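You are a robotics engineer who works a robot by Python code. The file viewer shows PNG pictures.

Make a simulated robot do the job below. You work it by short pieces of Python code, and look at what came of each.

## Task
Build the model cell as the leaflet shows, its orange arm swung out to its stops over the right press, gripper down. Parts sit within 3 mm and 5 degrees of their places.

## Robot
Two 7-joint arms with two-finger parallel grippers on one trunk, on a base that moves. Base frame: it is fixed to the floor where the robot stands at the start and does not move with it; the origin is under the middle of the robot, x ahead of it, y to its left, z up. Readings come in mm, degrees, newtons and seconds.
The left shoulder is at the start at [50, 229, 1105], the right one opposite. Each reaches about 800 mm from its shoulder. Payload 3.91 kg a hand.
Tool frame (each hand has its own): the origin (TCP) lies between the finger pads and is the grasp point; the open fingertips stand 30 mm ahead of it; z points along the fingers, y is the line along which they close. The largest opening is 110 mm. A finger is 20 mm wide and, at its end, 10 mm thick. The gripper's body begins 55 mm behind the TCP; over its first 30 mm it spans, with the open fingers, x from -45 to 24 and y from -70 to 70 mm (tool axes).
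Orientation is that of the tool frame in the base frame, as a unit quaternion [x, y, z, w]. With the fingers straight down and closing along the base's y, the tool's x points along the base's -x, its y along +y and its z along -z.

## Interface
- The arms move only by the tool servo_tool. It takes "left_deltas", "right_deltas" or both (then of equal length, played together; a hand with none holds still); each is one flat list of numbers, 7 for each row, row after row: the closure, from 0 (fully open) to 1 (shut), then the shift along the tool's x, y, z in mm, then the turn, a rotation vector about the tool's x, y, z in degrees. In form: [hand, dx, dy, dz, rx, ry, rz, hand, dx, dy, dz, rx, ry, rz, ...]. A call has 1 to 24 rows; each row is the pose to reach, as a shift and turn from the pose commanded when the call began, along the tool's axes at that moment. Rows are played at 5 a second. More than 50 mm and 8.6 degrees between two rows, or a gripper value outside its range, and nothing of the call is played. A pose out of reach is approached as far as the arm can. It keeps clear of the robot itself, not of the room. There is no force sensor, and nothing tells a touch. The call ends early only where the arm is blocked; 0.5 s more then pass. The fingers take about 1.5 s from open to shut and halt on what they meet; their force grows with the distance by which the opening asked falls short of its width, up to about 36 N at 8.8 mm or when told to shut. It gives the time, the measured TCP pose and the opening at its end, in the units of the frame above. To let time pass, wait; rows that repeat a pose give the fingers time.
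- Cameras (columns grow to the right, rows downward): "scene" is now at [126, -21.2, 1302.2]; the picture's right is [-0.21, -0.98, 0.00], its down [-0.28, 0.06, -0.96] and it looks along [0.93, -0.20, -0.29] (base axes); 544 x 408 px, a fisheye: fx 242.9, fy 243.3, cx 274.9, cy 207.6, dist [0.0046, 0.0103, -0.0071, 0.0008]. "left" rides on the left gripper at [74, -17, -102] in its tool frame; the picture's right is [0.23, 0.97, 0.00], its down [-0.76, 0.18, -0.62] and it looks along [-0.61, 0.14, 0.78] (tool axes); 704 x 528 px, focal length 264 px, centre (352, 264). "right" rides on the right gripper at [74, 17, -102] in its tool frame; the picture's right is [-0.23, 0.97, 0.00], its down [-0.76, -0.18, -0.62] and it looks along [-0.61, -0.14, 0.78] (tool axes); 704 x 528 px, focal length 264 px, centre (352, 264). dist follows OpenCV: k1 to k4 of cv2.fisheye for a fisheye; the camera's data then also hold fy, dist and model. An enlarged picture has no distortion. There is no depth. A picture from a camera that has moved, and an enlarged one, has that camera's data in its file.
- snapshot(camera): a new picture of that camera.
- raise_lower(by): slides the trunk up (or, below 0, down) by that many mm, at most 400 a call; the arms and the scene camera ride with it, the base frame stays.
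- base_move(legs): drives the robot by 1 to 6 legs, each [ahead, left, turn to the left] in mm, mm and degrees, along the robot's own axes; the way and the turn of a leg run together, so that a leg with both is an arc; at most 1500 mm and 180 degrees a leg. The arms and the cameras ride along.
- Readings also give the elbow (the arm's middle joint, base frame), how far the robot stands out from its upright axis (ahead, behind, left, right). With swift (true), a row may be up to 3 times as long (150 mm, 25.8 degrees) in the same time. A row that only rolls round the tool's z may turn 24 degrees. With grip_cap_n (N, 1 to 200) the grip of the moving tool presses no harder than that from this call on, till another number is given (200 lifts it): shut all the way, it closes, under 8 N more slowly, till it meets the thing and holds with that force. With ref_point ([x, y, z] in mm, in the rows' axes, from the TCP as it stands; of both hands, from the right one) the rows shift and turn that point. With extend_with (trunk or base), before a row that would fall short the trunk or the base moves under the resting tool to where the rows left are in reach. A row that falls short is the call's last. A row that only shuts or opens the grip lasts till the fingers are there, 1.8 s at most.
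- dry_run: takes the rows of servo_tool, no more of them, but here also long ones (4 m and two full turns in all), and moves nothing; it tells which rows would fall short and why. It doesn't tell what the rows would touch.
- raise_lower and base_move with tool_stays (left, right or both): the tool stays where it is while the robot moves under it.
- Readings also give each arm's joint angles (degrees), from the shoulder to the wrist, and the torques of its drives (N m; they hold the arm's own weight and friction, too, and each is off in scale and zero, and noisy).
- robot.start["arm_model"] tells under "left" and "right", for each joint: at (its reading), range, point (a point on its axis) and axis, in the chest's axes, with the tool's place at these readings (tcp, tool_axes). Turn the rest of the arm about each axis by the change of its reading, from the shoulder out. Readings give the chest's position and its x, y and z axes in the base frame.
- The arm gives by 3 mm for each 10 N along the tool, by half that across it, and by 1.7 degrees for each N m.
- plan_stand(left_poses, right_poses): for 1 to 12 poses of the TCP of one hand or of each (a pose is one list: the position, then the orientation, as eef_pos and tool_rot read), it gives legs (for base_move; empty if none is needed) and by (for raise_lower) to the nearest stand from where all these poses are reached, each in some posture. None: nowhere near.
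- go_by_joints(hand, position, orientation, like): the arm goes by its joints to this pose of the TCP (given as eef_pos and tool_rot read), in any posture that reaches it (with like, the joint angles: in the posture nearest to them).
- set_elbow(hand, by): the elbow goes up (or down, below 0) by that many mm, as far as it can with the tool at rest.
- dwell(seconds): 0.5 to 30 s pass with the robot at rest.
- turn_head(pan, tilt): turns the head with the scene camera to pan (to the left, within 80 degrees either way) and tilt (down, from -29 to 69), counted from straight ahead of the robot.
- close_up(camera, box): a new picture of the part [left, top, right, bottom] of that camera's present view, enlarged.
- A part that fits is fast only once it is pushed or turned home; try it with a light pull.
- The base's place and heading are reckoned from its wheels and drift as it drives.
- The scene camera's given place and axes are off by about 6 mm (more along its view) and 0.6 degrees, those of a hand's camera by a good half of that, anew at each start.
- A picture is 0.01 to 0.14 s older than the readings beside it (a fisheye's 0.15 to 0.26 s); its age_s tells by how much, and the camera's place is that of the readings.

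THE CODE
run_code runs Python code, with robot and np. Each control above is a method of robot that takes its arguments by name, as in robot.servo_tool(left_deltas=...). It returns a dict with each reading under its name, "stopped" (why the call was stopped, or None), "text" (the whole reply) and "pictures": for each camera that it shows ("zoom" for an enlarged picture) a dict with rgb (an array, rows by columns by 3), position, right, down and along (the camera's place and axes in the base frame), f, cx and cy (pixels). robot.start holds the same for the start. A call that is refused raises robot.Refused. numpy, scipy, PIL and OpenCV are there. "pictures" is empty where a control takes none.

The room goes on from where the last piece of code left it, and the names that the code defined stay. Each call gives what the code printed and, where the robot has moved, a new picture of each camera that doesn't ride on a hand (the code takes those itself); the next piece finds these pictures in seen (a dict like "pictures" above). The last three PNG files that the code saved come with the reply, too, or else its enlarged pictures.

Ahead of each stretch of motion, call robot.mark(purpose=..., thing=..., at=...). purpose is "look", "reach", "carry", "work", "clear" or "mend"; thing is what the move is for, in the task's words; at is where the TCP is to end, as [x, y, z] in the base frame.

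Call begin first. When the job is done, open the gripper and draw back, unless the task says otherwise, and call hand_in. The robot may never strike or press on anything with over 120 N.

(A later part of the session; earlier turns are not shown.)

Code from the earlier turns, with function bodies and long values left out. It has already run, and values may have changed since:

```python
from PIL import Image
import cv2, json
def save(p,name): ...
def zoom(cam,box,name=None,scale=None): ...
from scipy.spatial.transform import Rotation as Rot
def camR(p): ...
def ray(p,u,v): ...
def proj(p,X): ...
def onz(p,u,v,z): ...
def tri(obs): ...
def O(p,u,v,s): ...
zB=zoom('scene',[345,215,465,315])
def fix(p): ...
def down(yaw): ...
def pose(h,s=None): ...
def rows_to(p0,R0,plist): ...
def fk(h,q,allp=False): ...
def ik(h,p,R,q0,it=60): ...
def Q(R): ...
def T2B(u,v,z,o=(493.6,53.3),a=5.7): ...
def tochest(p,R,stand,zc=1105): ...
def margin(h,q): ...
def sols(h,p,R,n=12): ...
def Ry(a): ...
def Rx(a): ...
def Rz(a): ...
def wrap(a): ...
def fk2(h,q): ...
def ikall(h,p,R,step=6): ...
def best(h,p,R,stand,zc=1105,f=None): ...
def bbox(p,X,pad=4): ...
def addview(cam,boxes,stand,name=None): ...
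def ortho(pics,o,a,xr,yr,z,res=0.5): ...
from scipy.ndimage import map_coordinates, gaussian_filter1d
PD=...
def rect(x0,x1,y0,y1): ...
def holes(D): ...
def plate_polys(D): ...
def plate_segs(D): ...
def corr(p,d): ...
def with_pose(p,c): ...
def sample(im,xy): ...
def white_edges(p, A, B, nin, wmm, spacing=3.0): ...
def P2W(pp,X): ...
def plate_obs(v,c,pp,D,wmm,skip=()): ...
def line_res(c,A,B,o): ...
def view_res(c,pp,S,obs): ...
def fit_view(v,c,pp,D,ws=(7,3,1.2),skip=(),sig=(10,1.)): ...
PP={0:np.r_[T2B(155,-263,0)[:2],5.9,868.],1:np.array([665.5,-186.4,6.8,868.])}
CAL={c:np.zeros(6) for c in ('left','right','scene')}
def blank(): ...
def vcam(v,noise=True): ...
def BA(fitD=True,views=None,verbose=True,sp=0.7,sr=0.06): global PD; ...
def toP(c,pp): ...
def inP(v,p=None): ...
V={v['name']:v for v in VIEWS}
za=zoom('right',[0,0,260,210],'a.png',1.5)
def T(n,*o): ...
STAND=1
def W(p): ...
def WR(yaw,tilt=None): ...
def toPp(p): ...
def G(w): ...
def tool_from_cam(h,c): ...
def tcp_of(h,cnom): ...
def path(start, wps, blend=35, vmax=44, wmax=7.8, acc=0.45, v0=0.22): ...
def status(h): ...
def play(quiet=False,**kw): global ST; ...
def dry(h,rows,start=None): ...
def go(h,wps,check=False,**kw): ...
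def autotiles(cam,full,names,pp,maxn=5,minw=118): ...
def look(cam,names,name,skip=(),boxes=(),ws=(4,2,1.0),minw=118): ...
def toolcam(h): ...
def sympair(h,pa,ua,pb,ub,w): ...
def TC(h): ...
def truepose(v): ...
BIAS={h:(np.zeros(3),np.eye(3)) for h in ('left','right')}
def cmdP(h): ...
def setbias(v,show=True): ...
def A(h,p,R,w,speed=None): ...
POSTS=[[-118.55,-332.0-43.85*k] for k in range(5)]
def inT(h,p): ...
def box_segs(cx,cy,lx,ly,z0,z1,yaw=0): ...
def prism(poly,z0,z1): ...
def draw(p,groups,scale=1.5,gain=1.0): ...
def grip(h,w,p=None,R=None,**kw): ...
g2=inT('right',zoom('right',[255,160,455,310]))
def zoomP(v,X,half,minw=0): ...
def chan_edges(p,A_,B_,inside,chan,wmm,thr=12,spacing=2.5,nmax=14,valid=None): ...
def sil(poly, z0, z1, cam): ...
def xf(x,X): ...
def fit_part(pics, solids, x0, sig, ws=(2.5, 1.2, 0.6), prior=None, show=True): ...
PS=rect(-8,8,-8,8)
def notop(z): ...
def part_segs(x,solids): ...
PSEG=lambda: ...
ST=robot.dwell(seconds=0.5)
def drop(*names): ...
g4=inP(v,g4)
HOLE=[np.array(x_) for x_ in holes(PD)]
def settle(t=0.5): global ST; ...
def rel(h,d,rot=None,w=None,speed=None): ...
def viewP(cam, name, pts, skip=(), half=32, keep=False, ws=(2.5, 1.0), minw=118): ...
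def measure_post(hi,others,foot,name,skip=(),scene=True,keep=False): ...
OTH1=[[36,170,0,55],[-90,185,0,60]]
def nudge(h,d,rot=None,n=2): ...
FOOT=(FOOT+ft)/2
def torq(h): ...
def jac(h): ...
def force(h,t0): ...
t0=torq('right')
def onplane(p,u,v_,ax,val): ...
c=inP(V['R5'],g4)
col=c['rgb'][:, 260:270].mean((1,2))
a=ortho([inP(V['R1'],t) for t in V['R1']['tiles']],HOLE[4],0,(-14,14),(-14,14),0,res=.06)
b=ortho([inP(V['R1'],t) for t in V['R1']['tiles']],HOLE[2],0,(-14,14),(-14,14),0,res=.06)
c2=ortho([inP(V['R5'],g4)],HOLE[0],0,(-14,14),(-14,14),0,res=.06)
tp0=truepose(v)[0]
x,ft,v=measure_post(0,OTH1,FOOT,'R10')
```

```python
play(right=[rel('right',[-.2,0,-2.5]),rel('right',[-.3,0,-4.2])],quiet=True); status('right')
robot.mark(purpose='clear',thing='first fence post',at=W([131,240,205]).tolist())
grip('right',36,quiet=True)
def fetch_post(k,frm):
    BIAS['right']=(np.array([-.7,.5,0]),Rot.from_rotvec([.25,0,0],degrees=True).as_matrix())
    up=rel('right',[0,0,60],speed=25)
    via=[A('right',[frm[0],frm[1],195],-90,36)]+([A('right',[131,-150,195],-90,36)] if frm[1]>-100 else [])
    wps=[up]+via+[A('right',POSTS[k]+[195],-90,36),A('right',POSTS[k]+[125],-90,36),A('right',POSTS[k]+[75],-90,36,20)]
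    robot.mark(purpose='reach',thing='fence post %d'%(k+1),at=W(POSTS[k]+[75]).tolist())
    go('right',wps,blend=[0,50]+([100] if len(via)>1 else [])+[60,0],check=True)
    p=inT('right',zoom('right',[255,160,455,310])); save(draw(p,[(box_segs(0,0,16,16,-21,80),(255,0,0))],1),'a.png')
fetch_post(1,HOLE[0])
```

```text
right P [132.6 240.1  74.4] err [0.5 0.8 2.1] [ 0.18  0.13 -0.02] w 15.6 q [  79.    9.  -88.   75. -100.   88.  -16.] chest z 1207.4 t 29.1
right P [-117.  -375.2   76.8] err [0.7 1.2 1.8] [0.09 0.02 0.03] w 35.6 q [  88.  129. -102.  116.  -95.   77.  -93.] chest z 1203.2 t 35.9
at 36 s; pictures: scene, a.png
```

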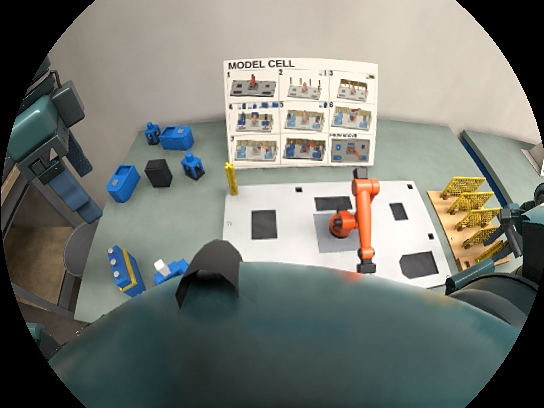

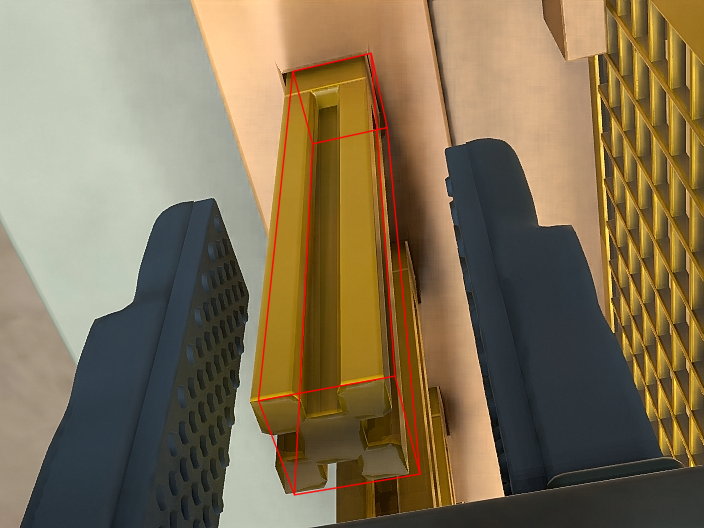

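```python
def carry_post(k,hi,dx=0.):
    play(right=[rel('right',[dx,0,0],w=0)],quiet=True); status('right')
    assert 13<ST['right_width']<18
    robot.mark(purpose='carry',thing='fence post %d to its hole'%(k+1),at=W(list(HOLE[hi])+[74]).tolist())
    hx,hy=HOLE[hi]; up=rel('right',[0,0,22],speed=14); BIAS['right']=(np.array([-.3,0,0]),Rot.from_rotvec([.2,0,0],degrees=True).as_matrix())
    via=[A('right',[131,-150,200],-90,0)] if hy>-50 else []
    wps=[up,A('right',POSTS[k]+[200],-90,0)]+via+[A('right',[hx,hy-.8,200],-90,0),A('right',[hx,hy-.8,125],-90,0),A('right',[hx,hy-.8,98],-90,0,14)]
    go('right',wps,blend=[0,22]+([100] if via else [])+[60,0],check=True); settle()
carry_post(1,1,-.7)
OTH2=[[36,170,0,55],[86,20,0,55],[131,150,0,50]]
x,ft,v=measure_post(1,OTH2,FOOT,'R11',keep=True)
```

```text
right P [-118.6 -376.7   75.8] err [-0.  -0.3  0.8] [0.09 0.02 0.03] w 15.5 q [  88.  129. -102.  116.  -95.   77.  -93.] chest z 1203.2 t 36.7
right P [130.8  77.1  97.1] err [-0.8 -2.1 -0.9] [ 0.04  0.01 -0.13] w 15.5 q [ 78.  38. -83.  98. -99.  92. -21.] chest z 1205.2 t 41.3
R11 dn [ 1.6  -1.09  0.77 -0.08 -0.15 -0.17] 68 0.06 ['back', 'out', 'portal']
R11s dn [-0.67 -0.04  0.52 -0.01  0.04 -0.01] 223 0.05 ['back', 'h2', 'out', 'portal']
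part [131.71  79.32   7.7    0.07   0.21   0.03   0.  ] sd [0.04 0.04 0.1  0.09 0.1  0.19] [(6, -0.0), (7, 0.02), (6, 0.05), (14, -0.01), (13, 0.01), (6, -0.07), (14, -0.0), (6, -0.02)]
tcp [132.17  79.23  98.14] in tool [ 0.22 -0.3  90.44] to hole [-0.17  0.64] foot z 7.7
at 42 s; pictures: scene, a.png
```

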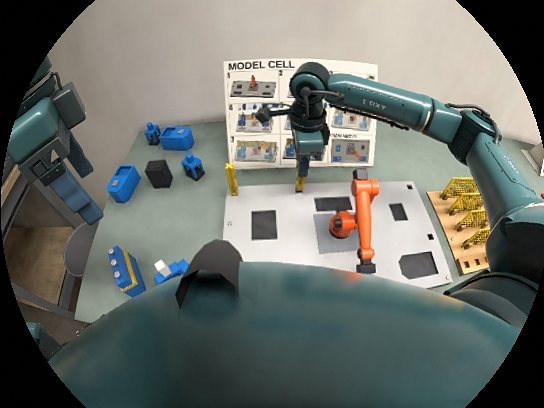

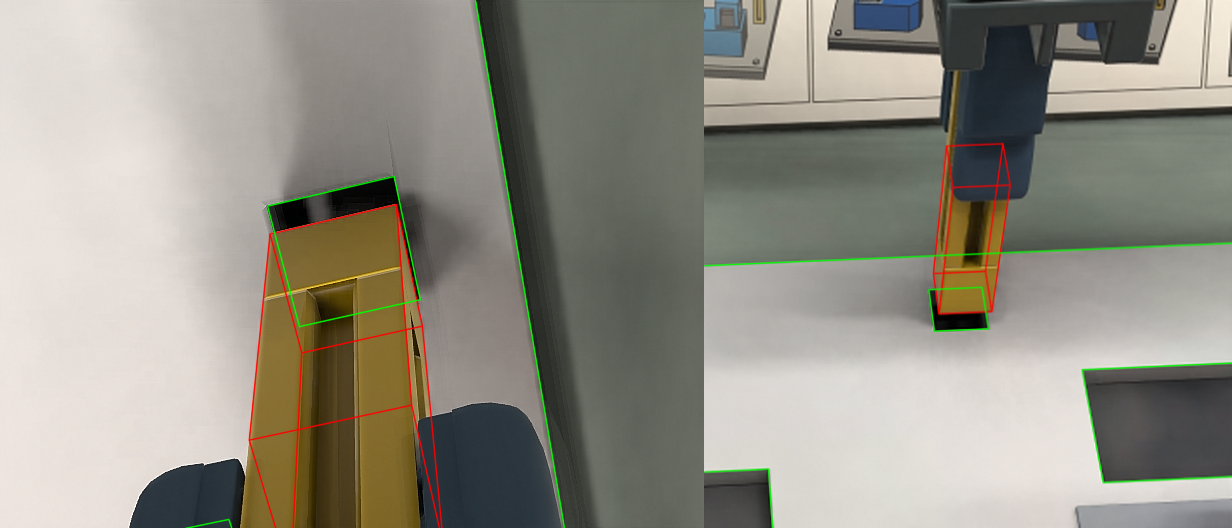

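```python
def seat_post(k,hi,oth,x,ft,scene=True):
    for it in range(3):
        nudge('right',np.r_[HOLE[hi]-x[:2],1.4-x[2]])
        x,f2,v=measure_post(hi,oth,ft,'Rx',scene=scene)
        if np.abs(HOLE[hi]-x[:2]).max()<0.5: break
    e=(HOLE[hi]-x[:2])*0.85; t0=torq('right'); z0=x[2]
    play(right=[rel('right',[*e,-.6]),rel('right',[*e,-2.5]),rel('right',[*e,-4.5]),rel('right',[*e,-5-z0])],quiet=True)
    x,f2,v=measure_post(hi,oth,ft,'Rx',scene=False); F=force('right',t0); print('entered',x[2],F)
    if x[2]>-2.5: print('NOT IN'); return False
    robot.mark(purpose='work',thing='press fence post %d home'%(k+1),at=W(list(HOLE[hi])+[74]).tolist())
    go('right',[rel('right',[0,0,-10-3.5],speed=5)])
    x,f2,v=measure_post(hi,oth,ft,'Rx',scene=False); F=force('right',t0); print('home',x[2],F)
    return x[2]<-14
ok=seat_post(1,1,OTH2,x,ft); print(ok)
```

```text
right P [131.7  79.1  90.8] err [ 0.1 -0.7 -0.9] [0.04 0.01 0.03] w 15.5 q [  78.   37.  -83.   98. -100.   91.  -21.] chest z 1205.2 t 43.0
Rx dn [ 0.91 -1.93 -1.43 -0.05 -0.15 -0.23] 72 0.07 ['back', 'out', 'portal']
Rxs dn [-0.65 -0.02  0.45 -0.01  0.04 -0.01] 215 0.05 ['back', 'h2', 'out', 'portal']
part [131.66  80.39   1.25   0.03   0.24   0.02   0.  ] sd [0.07 0.06 1.5  0.11 0.13 0.22] [(6, 0.0), (14, -0.0), (12, -0.0), (14, -0.0)]
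tcp [132.21  80.44  91.69] in tool [ 0.13 -0.32 90.44] to hole [-0.12 -0.43] foot z 1.25
Rx dn [ 1.06 -0.5  -0.3  -0.07 -0.12 -0.25] 71 0.06 ['back', 'out', 'portal']
part [128.84  72.8   -4.44   0.67  -0.02  -1.19   0.  ] sd [0.19 0.62 0.25 0.53 0.21 0.56] [(11, 0.05), (14, -0.03)]
tcp [132.29  80.22  86.  ] in tool [-7.23 -3.22 90.46] to hole [2.71 7.16] foot z -4.44
entered -4.440754716749697 [ 0.9   1.88 -1.59]
right P [132.5  80.2  75.7] err [0.8 0.8 3.7] [-0.04 -0.07  0.03] w 15.5 q [  76.   37.  -84.   97. -101.   89.  -22.] chest z 1205.9 t 45.1
Rx dn [ 2.33 -0.71 -0.25 -0.11 -0.1  -0.22] 68 0.06 ['back', 'out', 'portal']
part [128.73  72.96 -14.48   0.7   -0.06  -1.19   0.  ] sd [0.2  0.63 0.25 0.53 0.2  0.56] [(14, 0.02), (14, -0.03)]
tcp [132.11  80.37  75.96] in tool [-7.18 -3.24 90.46] to hole [2.81 7.01] foot z -14.48
home -14.481429295291525 [ 0.72  2.33 -6.73]
True
at 45 s; pictures: scene, a.png
```

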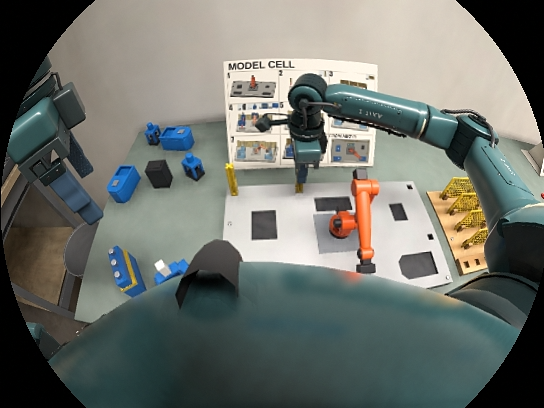

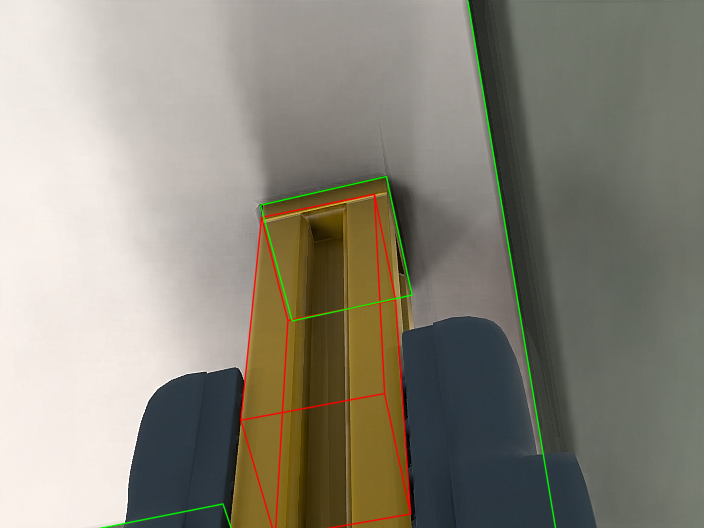

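```python
REFB=[255,160,455,310]
ref2=inT('right',zoom('right',REFB)); FT2=ft.copy()
def release(h,w,thing,at,up=1.5):
    robot.mark(purpose='clear',thing=thing,at=W(at).tolist())
    play(**{h:[rel(h,[0,0,up]),rel(h,[0,0,up],w=w)]},quiet=True)
release('right',36,'second fence post',[131,80,195])
fetch_post(2,HOLE[1])
```

```text
right P [-117.2 -420.8   75.3] err [ 0.7 -0.5  0.3] [0.09 0.02 0.03] w 35.3 q [  88.  127. -102.  107.  -93.   77. -101.] chest z 1206.2 t 50.8
at 51 s; pictures: scene, a.png
```

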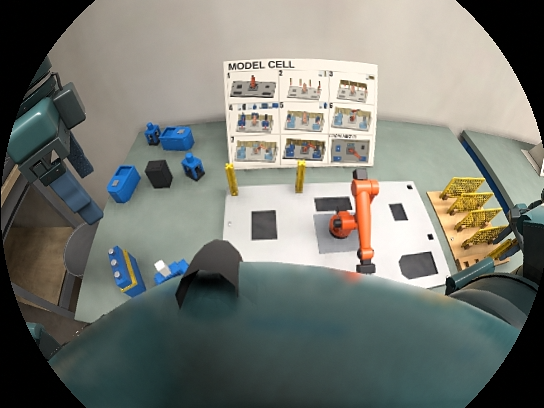

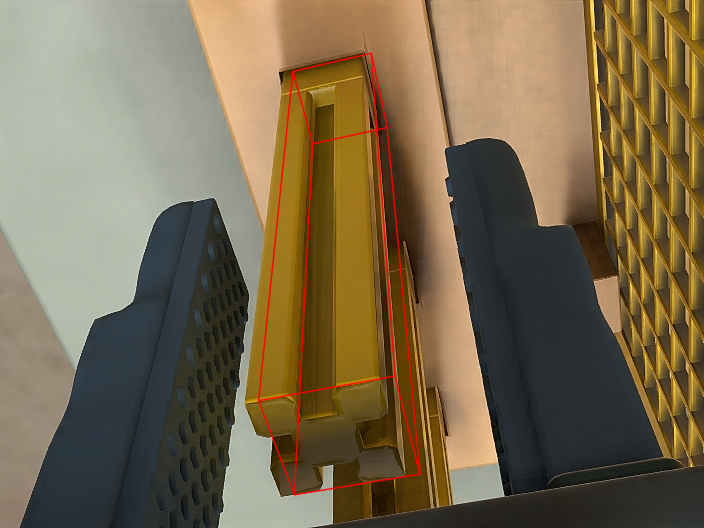

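```python
carry_post(2,2,-1.4)
OTH3=[[86,0,0,60],[131,-20,0,50],[52,-165,0,50]]
x,ft,v=measure_post(2,OTH3,FOOT,'R12',keep=True)
L4=robot.snapshot(camera='left')['pictures']['left']; save(L4,'b.png')
```

```text
right P [-119.1 -419.8   75. ] err [ 0.1  0.4 -0. ] [0.09 0.02 0.03] w 15.8 q [  88.  128. -102.  107.  -93.   77. -101.] chest z 1206.2 t 51.4
right P [132.  -81.   98.3] err [ 0.2 -0.2  0.3] [0.04 0.01 0.03] w 15.7 q [ 75.  62. -79. 104. -98.  89. -40.] chest z 1206.0 t 55.5
R12 dn [ 0.02 -0.57  0.05 -0.06 -0.01 -0.09] 82 0.04 ['back', 'cab', 'h3', 'out']
R12s dn [-0.32  0.07  0.27  0.01  0.01  0.01] 249 0.05 ['back', 'cab', 'h4', 'out']
part [131.71 -80.24   8.35   0.24   0.06  -0.14   0.  ] sd [0.07 0.27 0.75 0.37 0.13 0.3 ] [(6, -0.01), (7, 0.0), (6, 0.01), (14, -0.01), (2, 0.01)]
tcp [132.01 -80.09  98.68] in tool [ 0.09 -0.29 90.33] to hole [-0.16  0.28] foot z 8.35
at 56 s; pictures: scene, a.png, b.png
```

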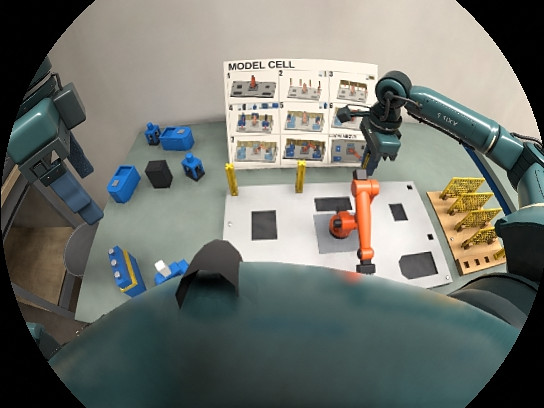

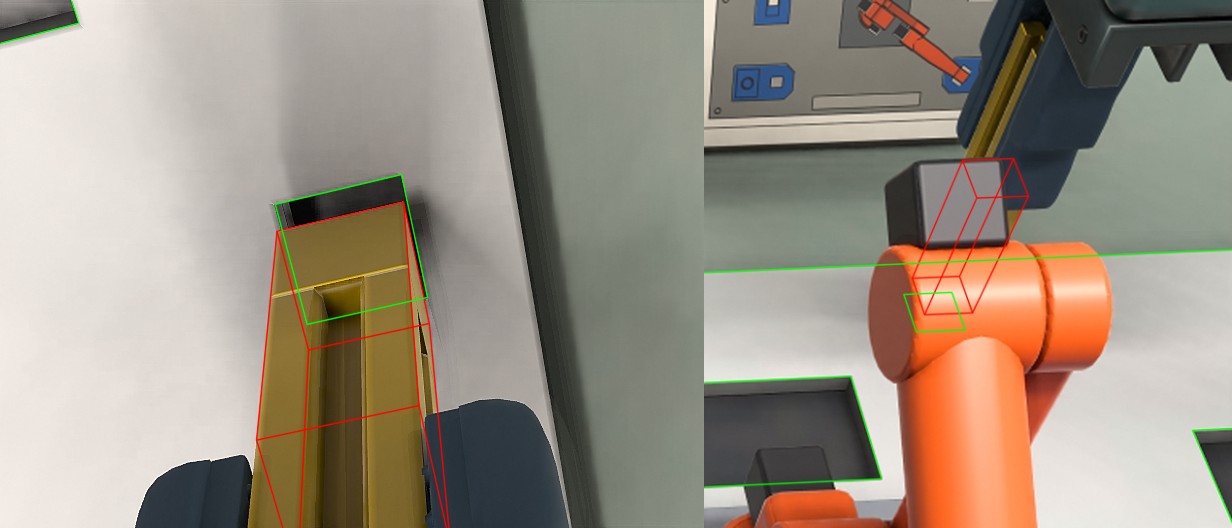

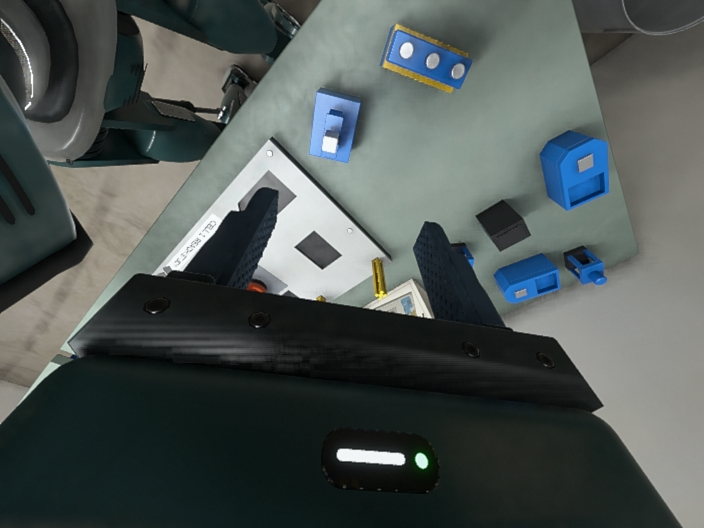

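```python
cur=inT('right',zoom('right',REFB))
def prof(p,ys,x0=8.2):
    zs=np.arange(-26,-14,.05); X=np.array([[[x0,y,z] for y in ys] for z in zs]); uv=proj(p,X.reshape(-1,3)).reshape(len(zs),len(ys),2); g=sample(p['rgb'],uv).mean(1)[:,:2].mean(1)
    d=gaussian_filter1d(g,2,order=1); i=np.argmax(d); return zs[i].round(2)
for p in (ref2,cur,g2): print([prof(p,ys) for ys in (np.linspace(-7,-4.5,6),np.linspace(4,6.5,6))])
print(FT2,ft,FOOT)
save(np.hstack([ref2['rgb'][250:,180:480],cur['rgb'][250:,180:480]]).repeat(2,0).repeat(2,1),'a.png')
```

```text
[np.float64(-20.15), np.float64(-20.2)]
[np.float64(-20.6), np.float64(-20.6)]
[np.float64(-20.25), np.float64(-20.25)]
[ 0.22 -0.3  90.44] [ 0.09 -0.29 90.33] [ 0.84 -0.32 89.25]
at 56 s; pictures: a.png
```

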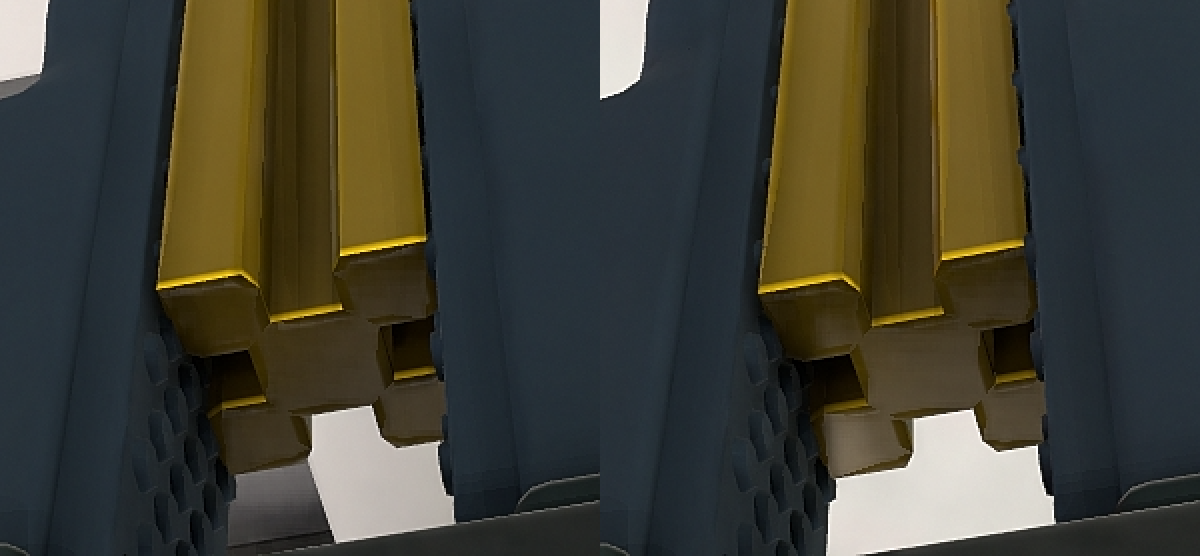

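```python
_mp=measure_post
def measure_post(hi,others,foot,name,skip=(),scene=True,keep=False):
    if scene: return _mp(hi,others,foot,name,skip,scene,keep)
    hx,hy=HOLE[hi]; v=viewP('right',name,[[hx,hy,5,45]]+others,skip=skip,keep=keep); tp,tR=truepose(v); x=np.r_[tp+tR@foot,0,0,0,0]
    print('tcp',tp,'to hole',HOLE[hi]-x[:2],'foot z',x[2].round(2))
    save(draw(inP(v,v['tiles'][0]),[(part_segs(x,[(PS,0,55)]),(255,0,0)),(PSEG(),(0,255,0))],1.0),'a.png'); return x,foot,v
ft=np.array([.22,-.29,89.95]); tp,tR=truepose(v); x=np.r_[tp+tR@ft,0,0,0,0]; print(x)
ok=seat_post(2,2,OTH3,x,ft,scene=False); print(ok)
```

```text
[131.71 -80.1    8.73   0.     0.     0.     0.  ]
right P [133.  -81.1  89.5] err [ 1.4 -0.3 -1.2] [0.04 0.01 0.03] w 15.7 q [ 74.  62. -79. 104. -98.  88. -40.] chest z 1206.0 t 57.3
Rx dn [ 0.98 -0.58  0.36 -0.01 -0.03 -0.06] 80 0.04 ['back', 'cab', 'out']
tcp [132.06 -79.91  90.75] to hole [-0.2  -0.03] foot z 0.79
Rx dn [ 1.37 -0.51  0.74 -0.02 -0.18 -0.07] 83 0.05 ['back', 'cab', 'out']
tcp [131.38 -79.95  85.38] to hole [0.41 0.02] foot z -4.57
entered -4.565499410084911 [ 0.59  0.55 -1.08]
right P [131.2 -81.1  74.2] err [-0.3 -0.5  2.8] [-0.12 -0.16  0.03] w 15.7 q [  72.   62.  -80.  103. -100.   86.  -40.] chest z 1207.7 t 59.3
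Rx dn [ 0.21 -0.81  0.18 -0.02 -0.04 -0.1 ] 84 0.06 ['back', 'cab', 'out']
tcp [131.38 -79.95  76.03] to hole [0.39 0.03] foot z -13.92
home -13.919012960745746 [ 1.42  1.25 -7.25]
False
at 59 s; pictures: scene, a.png
```

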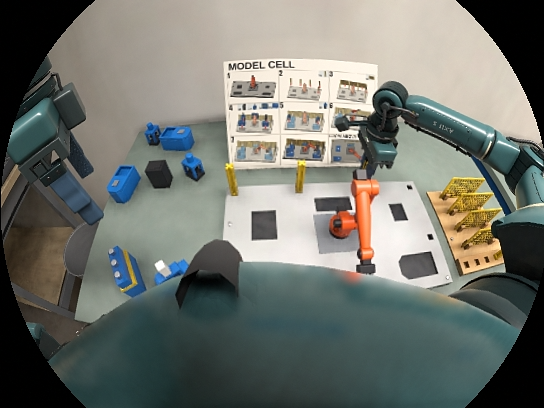

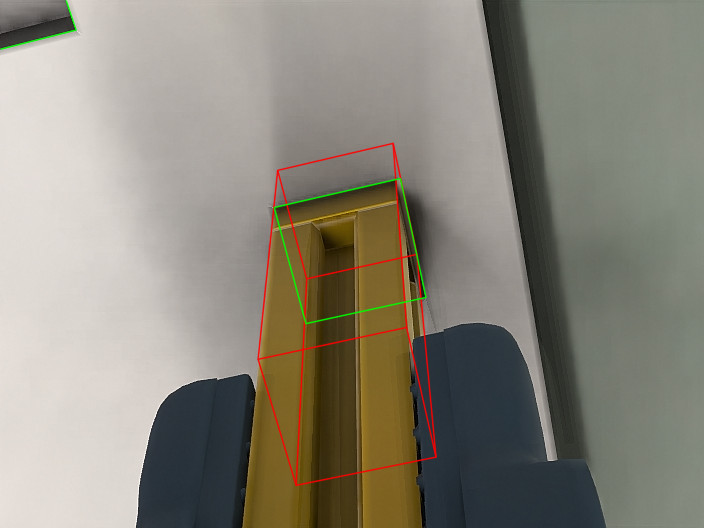

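```python
t0=torq('right')
play(right=[rel('right',[0,0,-1.5]),rel('right',[0,0,-3])],quiet=True); settle(); status('right')
x,f2,v=measure_post(2,OTH3,ft,'Rx',scene=False); print(force('right',t0))
```

```text
right P [131.3 -80.9  74.2] err [-0.2 -0.3  5.8] [-0.04 -0.07 -0.13] w 15.7 q [  72.   62.  -80.  103. -100.   86.  -40.] chest z 1207.5 t 60.3
Rx dn [ 0.14 -0.8   0.21 -0.02 -0.02 -0.08] 83 0.06 ['back', 'cab', 'out']
tcp [131.52 -79.71  76.01] to hole [ 0.25 -0.09] foot z -13.94
[ 0.59  0.3  -6.19]
at 60 s; pictures: scene, a.png
```

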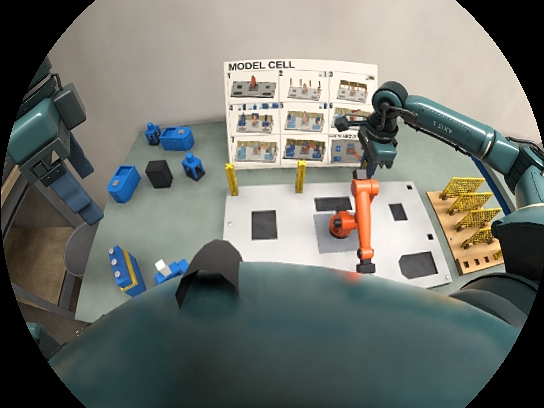

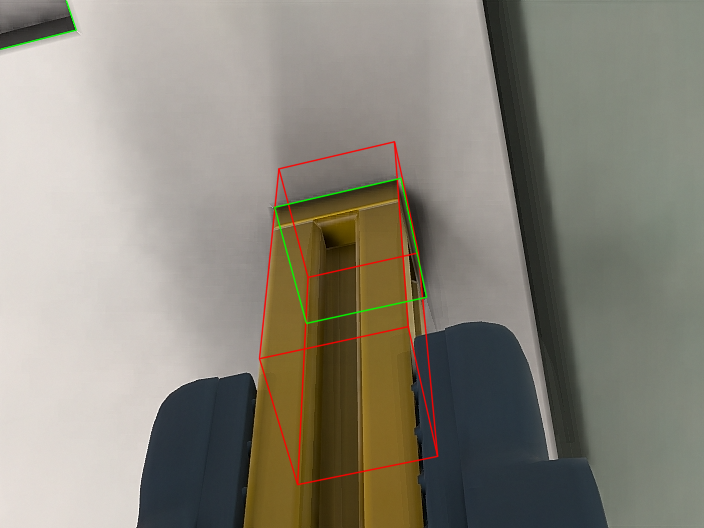

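```python
release('right',36,'third fence post',[131,-80,195],up=4.5)
POSTS[3][0]-=1.0; POSTS[4][0]-=1.0
fetch_post(3,HOLE[2])
```

```text
right P [-118.9 -464.2   74.3] err [-0.  -0.2 -0.7] [-0.08  0.01 -0.13] w 35.5 q [  87.  125. -102.   97.  -90.   76. -109.] chest z 1206.0 t 65.2
at 65 s; pictures: scene, a.png
```

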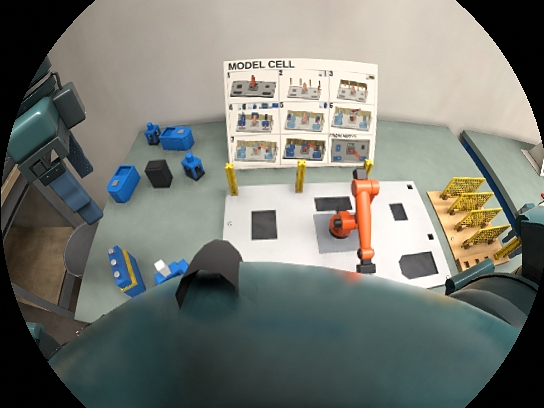

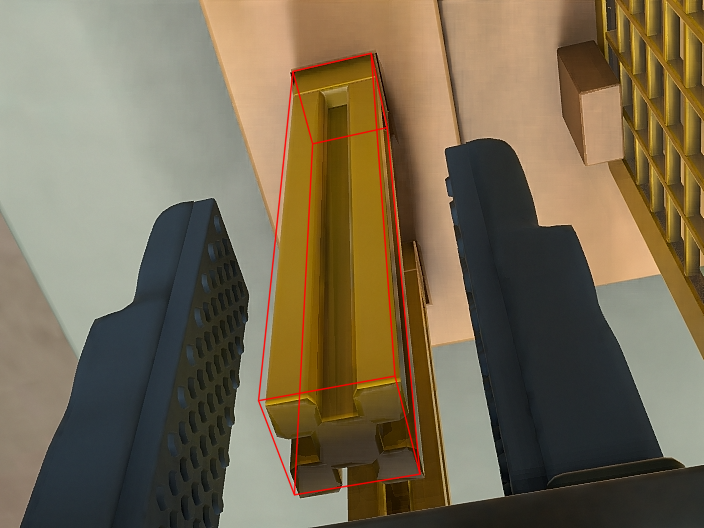

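```python
carry_post(3,3,.5)
OTH4=[[52,-170,0,50],[131,-180,0,50],[-28,-240,0,50]]
x,ft,v=measure_post(3,OTH4,FOOT,'R13',keep=True)
```

```text
right P [-118.8 -464.2   74.5] err [-0.4 -0.2 -0.5] [ 0.01 -0.07 -0.13] w 15.9 q [  87.  125. -102.   97.  -90.   76. -109.] chest z 1206.0 t 66.0
right P [ 131.8 -240.2   98. ] err [-0.1  0.5 -0. ] [-0.12  0.    0.2 ] w 15.9 q [ 70.  78. -75.  95. -95.  86. -65.] chest z 1207.8 t 69.7
R13 dn [ 0.03  0.48 -1.04 -0.02 -0.   -0.12] 106 0.09 ['cab', 'h4', 'h5', 'out']
R13s dn [ 0.09 -0.36  0.03 -0.03 -0.03  0.02] 354 0.06 ['cab', 'h4', 'h5', 'out', 'pr']
part [ 132.21 -240.5     8.83    0.17   -0.1    -0.06    0.  ] sd [0.04 0.06 0.09 0.13 0.09 0.28] [(6, -0.02), (6, 0.02), (6, -0.05), (14, -0.0), (12, -0.12), (6, 0.07), (14, 0.09), (6, -0.04)]
tcp [ 132.25 -239.71   98.53] in tool [-0.45 -0.2  89.7 ] to hole [-0.66  0.61] foot z 8.83
at 70 s; pictures: scene, a.png
```

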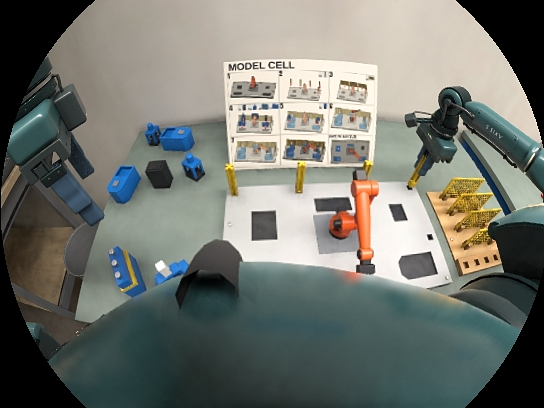

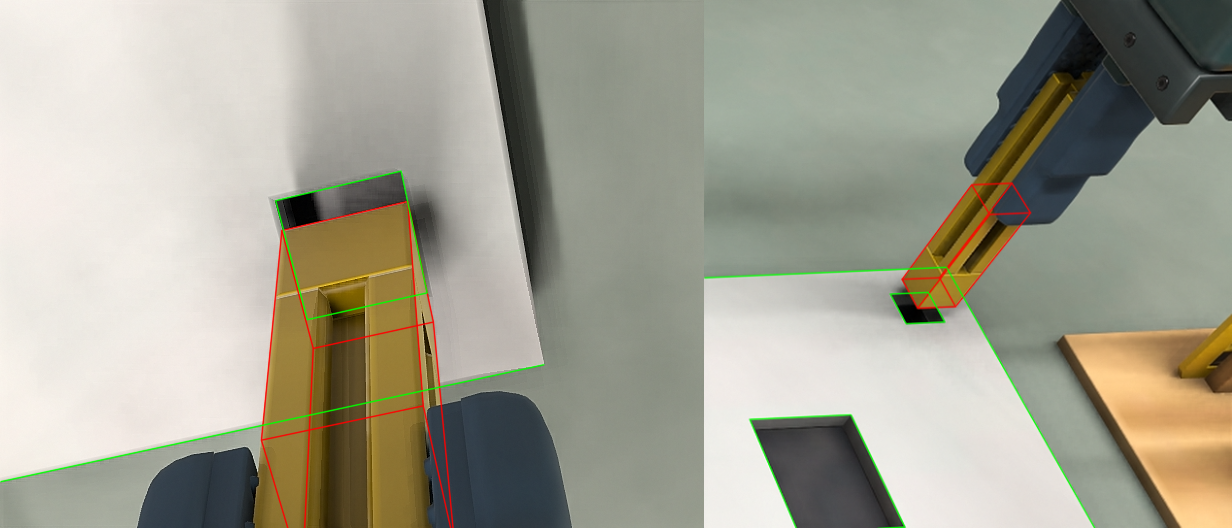

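```python
ok=seat_post(3,3,OTH4,x,ft,scene=False); print(ok)
if ok:
    Image.open('a.png').save('b.png')
    release('right',36,'fourth fence post',[131,-240,195],up=2)
    POSTS[4][0]+=.5
    fetch_post(4,HOLE[3])
```

```text
right P [ 132.9 -238.8   91. ] err [1.6 1.4 0.4] [-0.12 -0.16  0.2 ] w 15.9 q [ 69.  78. -75.  94. -95.  85. -65.] chest z 1207.8 t 71.3
Rx dn [ 0.9  -0.43  1.44  0.07  0.   -0.22] 98 0.08 ['cab', 'h5', 'out']
tcp [ 132.27 -238.92   91.95] to hole [-0.65 -0.29] foot z 2.25
right P [ 130.1 -240.5   89.9] err [-0.4 -0.2  0.2] [-0.03 -0.23  0.03] w 15.9 q [ 69.  78. -75.  95. -95.  84. -65.] chest z 1207.8 t 72.4
Rx dn [ 1.07 -0.71 -0.3   0.07 -0.07 -0.01] 106 0.09 ['cab', 'h4', 'h5', 'out']
tcp [ 131.11 -239.9    90.99] to hole [0.45 0.77] foot z 1.3
right P [ 130.8 -240.3   88.1] err [-0.1 -0.7 -1.8] [-0.04 -0.07  0.03] w 15.9 q [ 69.  78. -75.  95. -95.  84. -65.] chest z 1207.8 t 73.7
Rx dn [-0.66 -0.92  0.06 -0.01 -0.05 -0.17] 103 0.06 ['cab', 'h5', 'out']
tcp [ 131.31 -238.73   89.71] to hole [ 0.29 -0.35] foot z 0.01
Rx dn [ 0.48  0.77  0.97 -0.03 -0.07 -0.06] 103 0.07 ['cab', 'h4', 'h5', 'out']
tcp [ 131.87 -238.9    85.77] to hole [-0.25 -0.19] foot z -3.93
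entered -3.929659407462367 [-0.3  -0.29  0.18]
right P [ 132.2 -240.1   73.2] err [ 1.  -0.2  1.9] [-0.12 -0.16 -0.13] w 15.9 q [ 67.  78. -76.  94. -96.  82. -65.] chest z 1207.9 t 75.6
Rx dn [-0.56 -0.36 -0.65  0.15 -0.08 -0.11] 102 0.09 ['cab', 'h5', 'out']
tcp [ 131.81 -238.74   75.05] to hole [-0.25 -0.3 ] foot z -14.65
home -14.651091817979292 [ 0.56  0.71 -4.09]
True
right P [-118.4 -508.4   74.9] err [ 0.  -0.5 -0.1] [-0.07 -0.15 -0.13] w 35.5 q [  85.  121. -101.   86.  -86.   75. -117.] chest z 1204.2 t 80.4
at 80 s; pictures: scene, b.png, a.png
```

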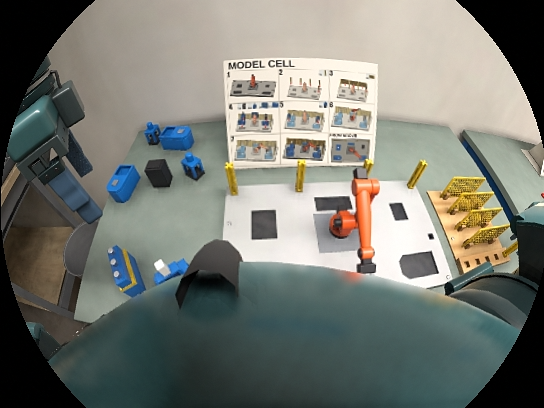

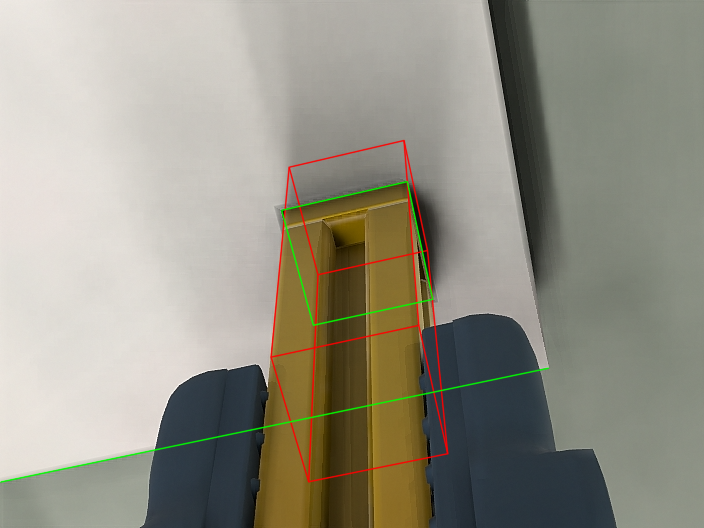

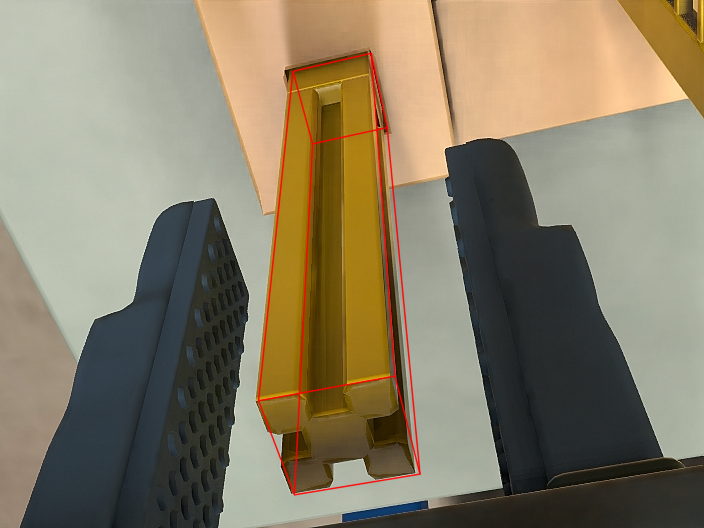

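```python
carry_post(4,4,-.2)
OTH5=[[40,-170,0,50],[-90,-190,0,55],[-28,-262,0,70]]
x,ft,v=measure_post(4,OTH5,FOOT,'R14',keep=True)
```

```text
right P [-118.4 -508.3   74.8] err [ 0.2 -0.4 -0.2] [-0.07 -0.15 -0.13] w 15.5 q [  85.  121. -101.   86.  -86.   75. -117.] chest z 1204.2 t 81.1
right P [ -26.4 -241.5   97.2] err [ 1.7 -0.6 -0.8] [-0.12 -0.16 -0.13] w 15.5 q [ 72. 107. -84. 128. -94.  78. -59.] chest z 1202.1 t 84.5
R14 dn [ 0.23 -0.09  0.22 -0.05  0.13 -0.04] 103 0.12 ['cab', 'h5', 'out', 'pr']
R14s dn [ 0.13 -0.35  0.26 -0.02 -0.04  0.01] 324 0.06 ['cab', 'h5', 'out', 'pr']
part [ -27.03 -241.09    8.98    0.12   -0.23    0.13    0.  ] sd [0.04 0.08 0.12 0.16 0.08 0.26] [(6, -0.03), (6, 0.04), (6, -0.06), (14, -0.01), (9, -0.05), (6, 0.1), (14, 0.03), (6, -0.1)]
tcp [ -27.2  -240.56   99.29] in tool [-0.06 -0.11 90.31] to hole [-1.35  1.21] foot z 8.98
at 85 s; pictures: scene, a.png
```

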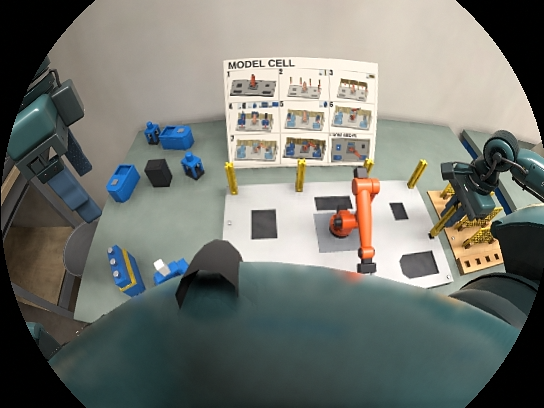

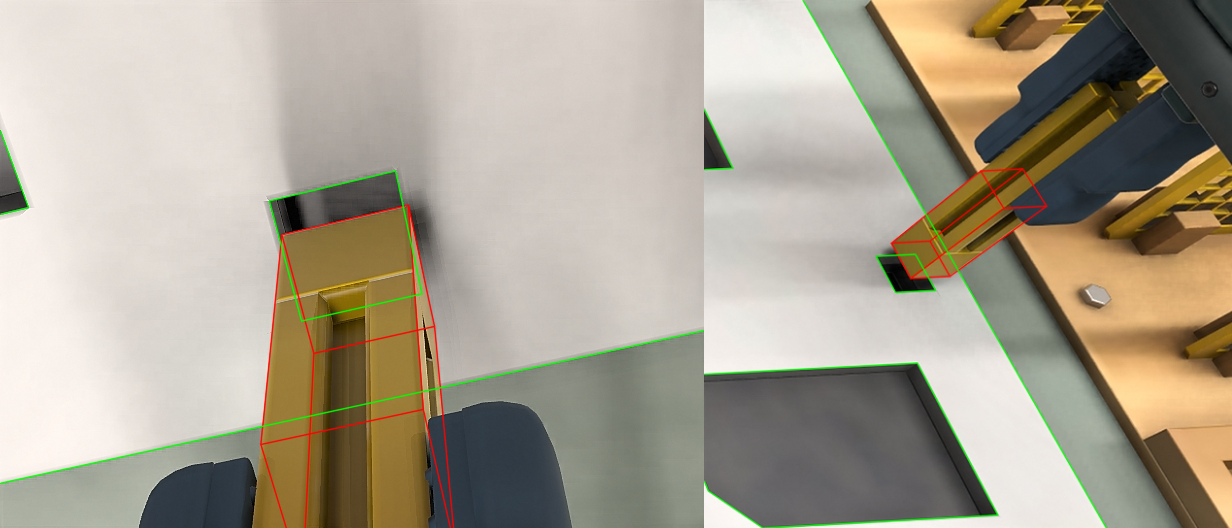

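```python
ok=seat_post(4,4,OTH5,x,ft,scene=False); print(ok)
```

```text
right P [ -27.7 -238.9   90.1] err [ 1.7  0.7 -0.4] [-0.12 -0.16 -0.13] w 15.5 q [ 71. 106. -85. 128. -95.  76. -59.] chest z 1202.1 t 86.1
Rx dn [ 1.   -0.08 -0.2  -0.02  0.08 -0.1 ] 90 0.1 ['cab', 'out', 'pr']
tcp [ -28.06 -238.47   91.32] to hole [-0.45 -0.89] foot z 1.01
right P [ -28.4 -240.9   90.3] err [ 1.5 -0.3 -0.5] [-0.12 -0.16 -0.13] w 15.5 q [ 71. 107. -85. 128. -95.  76. -59.] chest z 1202.1 t 87.1
Rx dn [ 0.45 -0.93 -0.79 -0.02  0.03 -0.01] 103 0.1 ['cab', 'h5', 'out', 'pr']
tcp [ -29.13 -239.45   91.24] to hole [0.64 0.07] foot z 0.93
right P [ -28.7 -240.3   91.8] err [0.5 0.  0.5] [-0.12 -0.16 -0.13] w 15.5 q [ 71. 107. -85. 128. -94.  76. -59.] chest z 1202.1 t 88.1
Rx dn [ 0.68 -1.01 -0.69 -0.06  0.03  0.04] 102 0.15 ['cab', 'h5', 'out', 'pr']
tcp [ -28.05 -239.56   92.19] to hole [-0.43  0.15] foot z 1.87
Rx dn [ 0.45 -0.36  0.75 -0.03  0.01 -0.15] 97 0.14 ['cab', 'h5', 'out', 'pr']
tcp [ -28.74 -239.43   85.52] to hole [0.22 0.09] foot z -4.79
entered -4.79448619494319 [ 0.05 -0.24 -0.9 ]
right P [ -28.5 -239.7   73.8] err [1.1 0.5 2.9] [-0.19 -0.24 -0.13] w 15.5 q [ 69. 106. -87. 127. -97.  73. -58.] chest z 1202.1 t 90.1
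Rx dn [ 0.82 -0.1   1.09 -0.04  0.06 -0.04] 88 0.12 ['cab', 'out', 'pr']
tcp [ -28.83 -238.97   75.65] to hole [ 0.15 -0.17] foot z -14.66
home -14.657127934227788 [  0.92   0.48 -11.53]
True
at 90 s; pictures: scene, a.png
```

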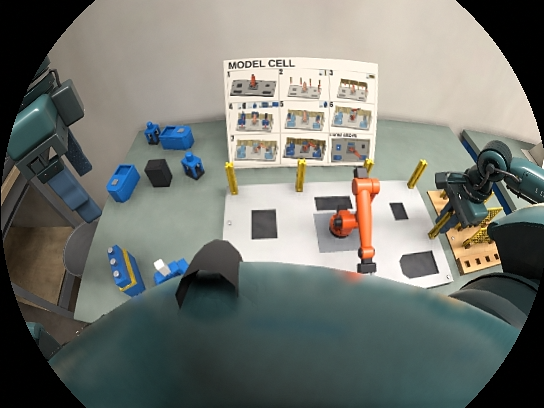

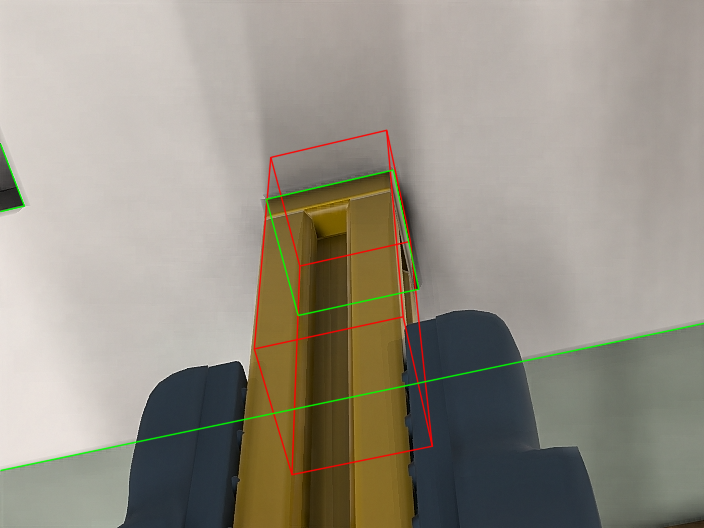

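```python
BA(verbose=False); print(CAL,PP,{k:round(float(x),2) for k,x in PD.items()}); HOLE=[np.array(x_) for x_ in holes(PD)]
sB=inP(V['S0'],zB); rA=inP(V['R1'],za); PAN=[]
for n,a,b,c,d in (('pan1',(497,177),(403,426),(4,224),(611,383)),('pan2',(600,404),(313,376),(157,441),(516,338)),('pan3',(682,587),(237,333),(283,617),(431,299)),('pan4',(750,737),(169,294),(385,762),(356,265))):
    A_=tri([O(rA,*a,1.5),O(sB,*b,2)]); B_=tri([O(rA,*c,1.5),O(sB,*d,2)]); print(n,A_,B_); PAN.append((A_[0]+B_[0])/2)
print(PAN)
release('right',36,'fifth fence post',[-28,-240,150],up=2.5)
BIAS['right']=(np.array([0.,0,0]),Rot.from_rotvec([0,0,0],degrees=True).as_matrix())
p=PAN[0]
robot.mark(purpose='reach',thing='first fence panel',at=W([p[0],p[1],60]).tolist())
go('right',[rel('right',[0,0,45],speed=25),A('right',[HOLE[4][0],HOLE[4][1],165],-90,30),A('right',[p[0],p[1],165],-90,24),A('right',[p[0],p[1],115],-90,24),A('right',[p[0],p[1],60],-90,24,20)],blend=[0,30,45,0],check=True); settle()
Rf=robot.snapshot(camera='right')['pictures']['right']; save(Rf,'a.png')
k1=inT('right',zoom('right',[215,0,415,150])); save(draw(k1,[(box_segs(0,0,150,3.5,-15,75),(255,0,0))]),'b.png')
```

```text
{'left': array([ 0.43,  1.44,  1.27,  0.28, -0.14,  0.3 ]), 'right': array([ 0.06,  0.15, -1.33,  0.11,  0.11,  0.09]), 'scene': array([-2.16,  0.95,  4.09,  0.39, -0.15,  0.23])} {0: array([ 671.1 , -191.01,    5.99,  871.78]), 1: array([ 665.28, -184.69,    6.61,  871.78])} {'hx': 153.42, 'hy': 261.83, 'hs': 16.49, 'hX': 131.53, 'hp': 159.91, 'a0': -1.99, 'a1': 75.02, 'a2': 141.34, 'a3': 198.45, 'b0': 64.97, 'b1': 106.07, 'b2': 45.55, 'c0': 25.04, 'c1': 78.1, 'c2': -190.5, 'c3': -149.37, 'p0': -125.87, 'p1': -66.81, 'p2': 124.41, 'p3': 225.41, 'pc': 14.33}
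pan1 (array([ -64.28, -346.75,   75.14]), [1.27, 1.27]) (array([ -63.57, -491.68,   74.  ]), [0.17, 0.17])
pan2 (array([  -9.19, -346.1 ,   75.43]), [0.66, 0.66]) (array([  -8.91, -491.78,   74.42]), [0.03, 0.03])
pan3 (array([  45.98, -346.85,   74.87]), [0.54, 0.54]) (array([  46.21, -491.61,   74.33]), [0.01, 0.01])
pan4 (array([ 100.99, -346.57,   75.32]), [0.34, 0.34]) (array([ 101.72, -492.51,   73.63]), [0.16, 0.16])
[array([ -63.93, -419.21,   74.57]), array([  -9.05, -418.94,   74.92]), array([  46.1 , -419.23,   74.6 ]), array([ 101.36, -419.54,   74.48])]
right P [ -62.8 -419.8   59.7] err [ 1.2 -0.4 -0.3] [ 0.16  0.01 -0.04] w 24.2 q [ 78. 116. -99. 100. -88.  70. -97.] chest z 1204.3 t 94.0
at 94 s; pictures: scene, a.png, b.png
```

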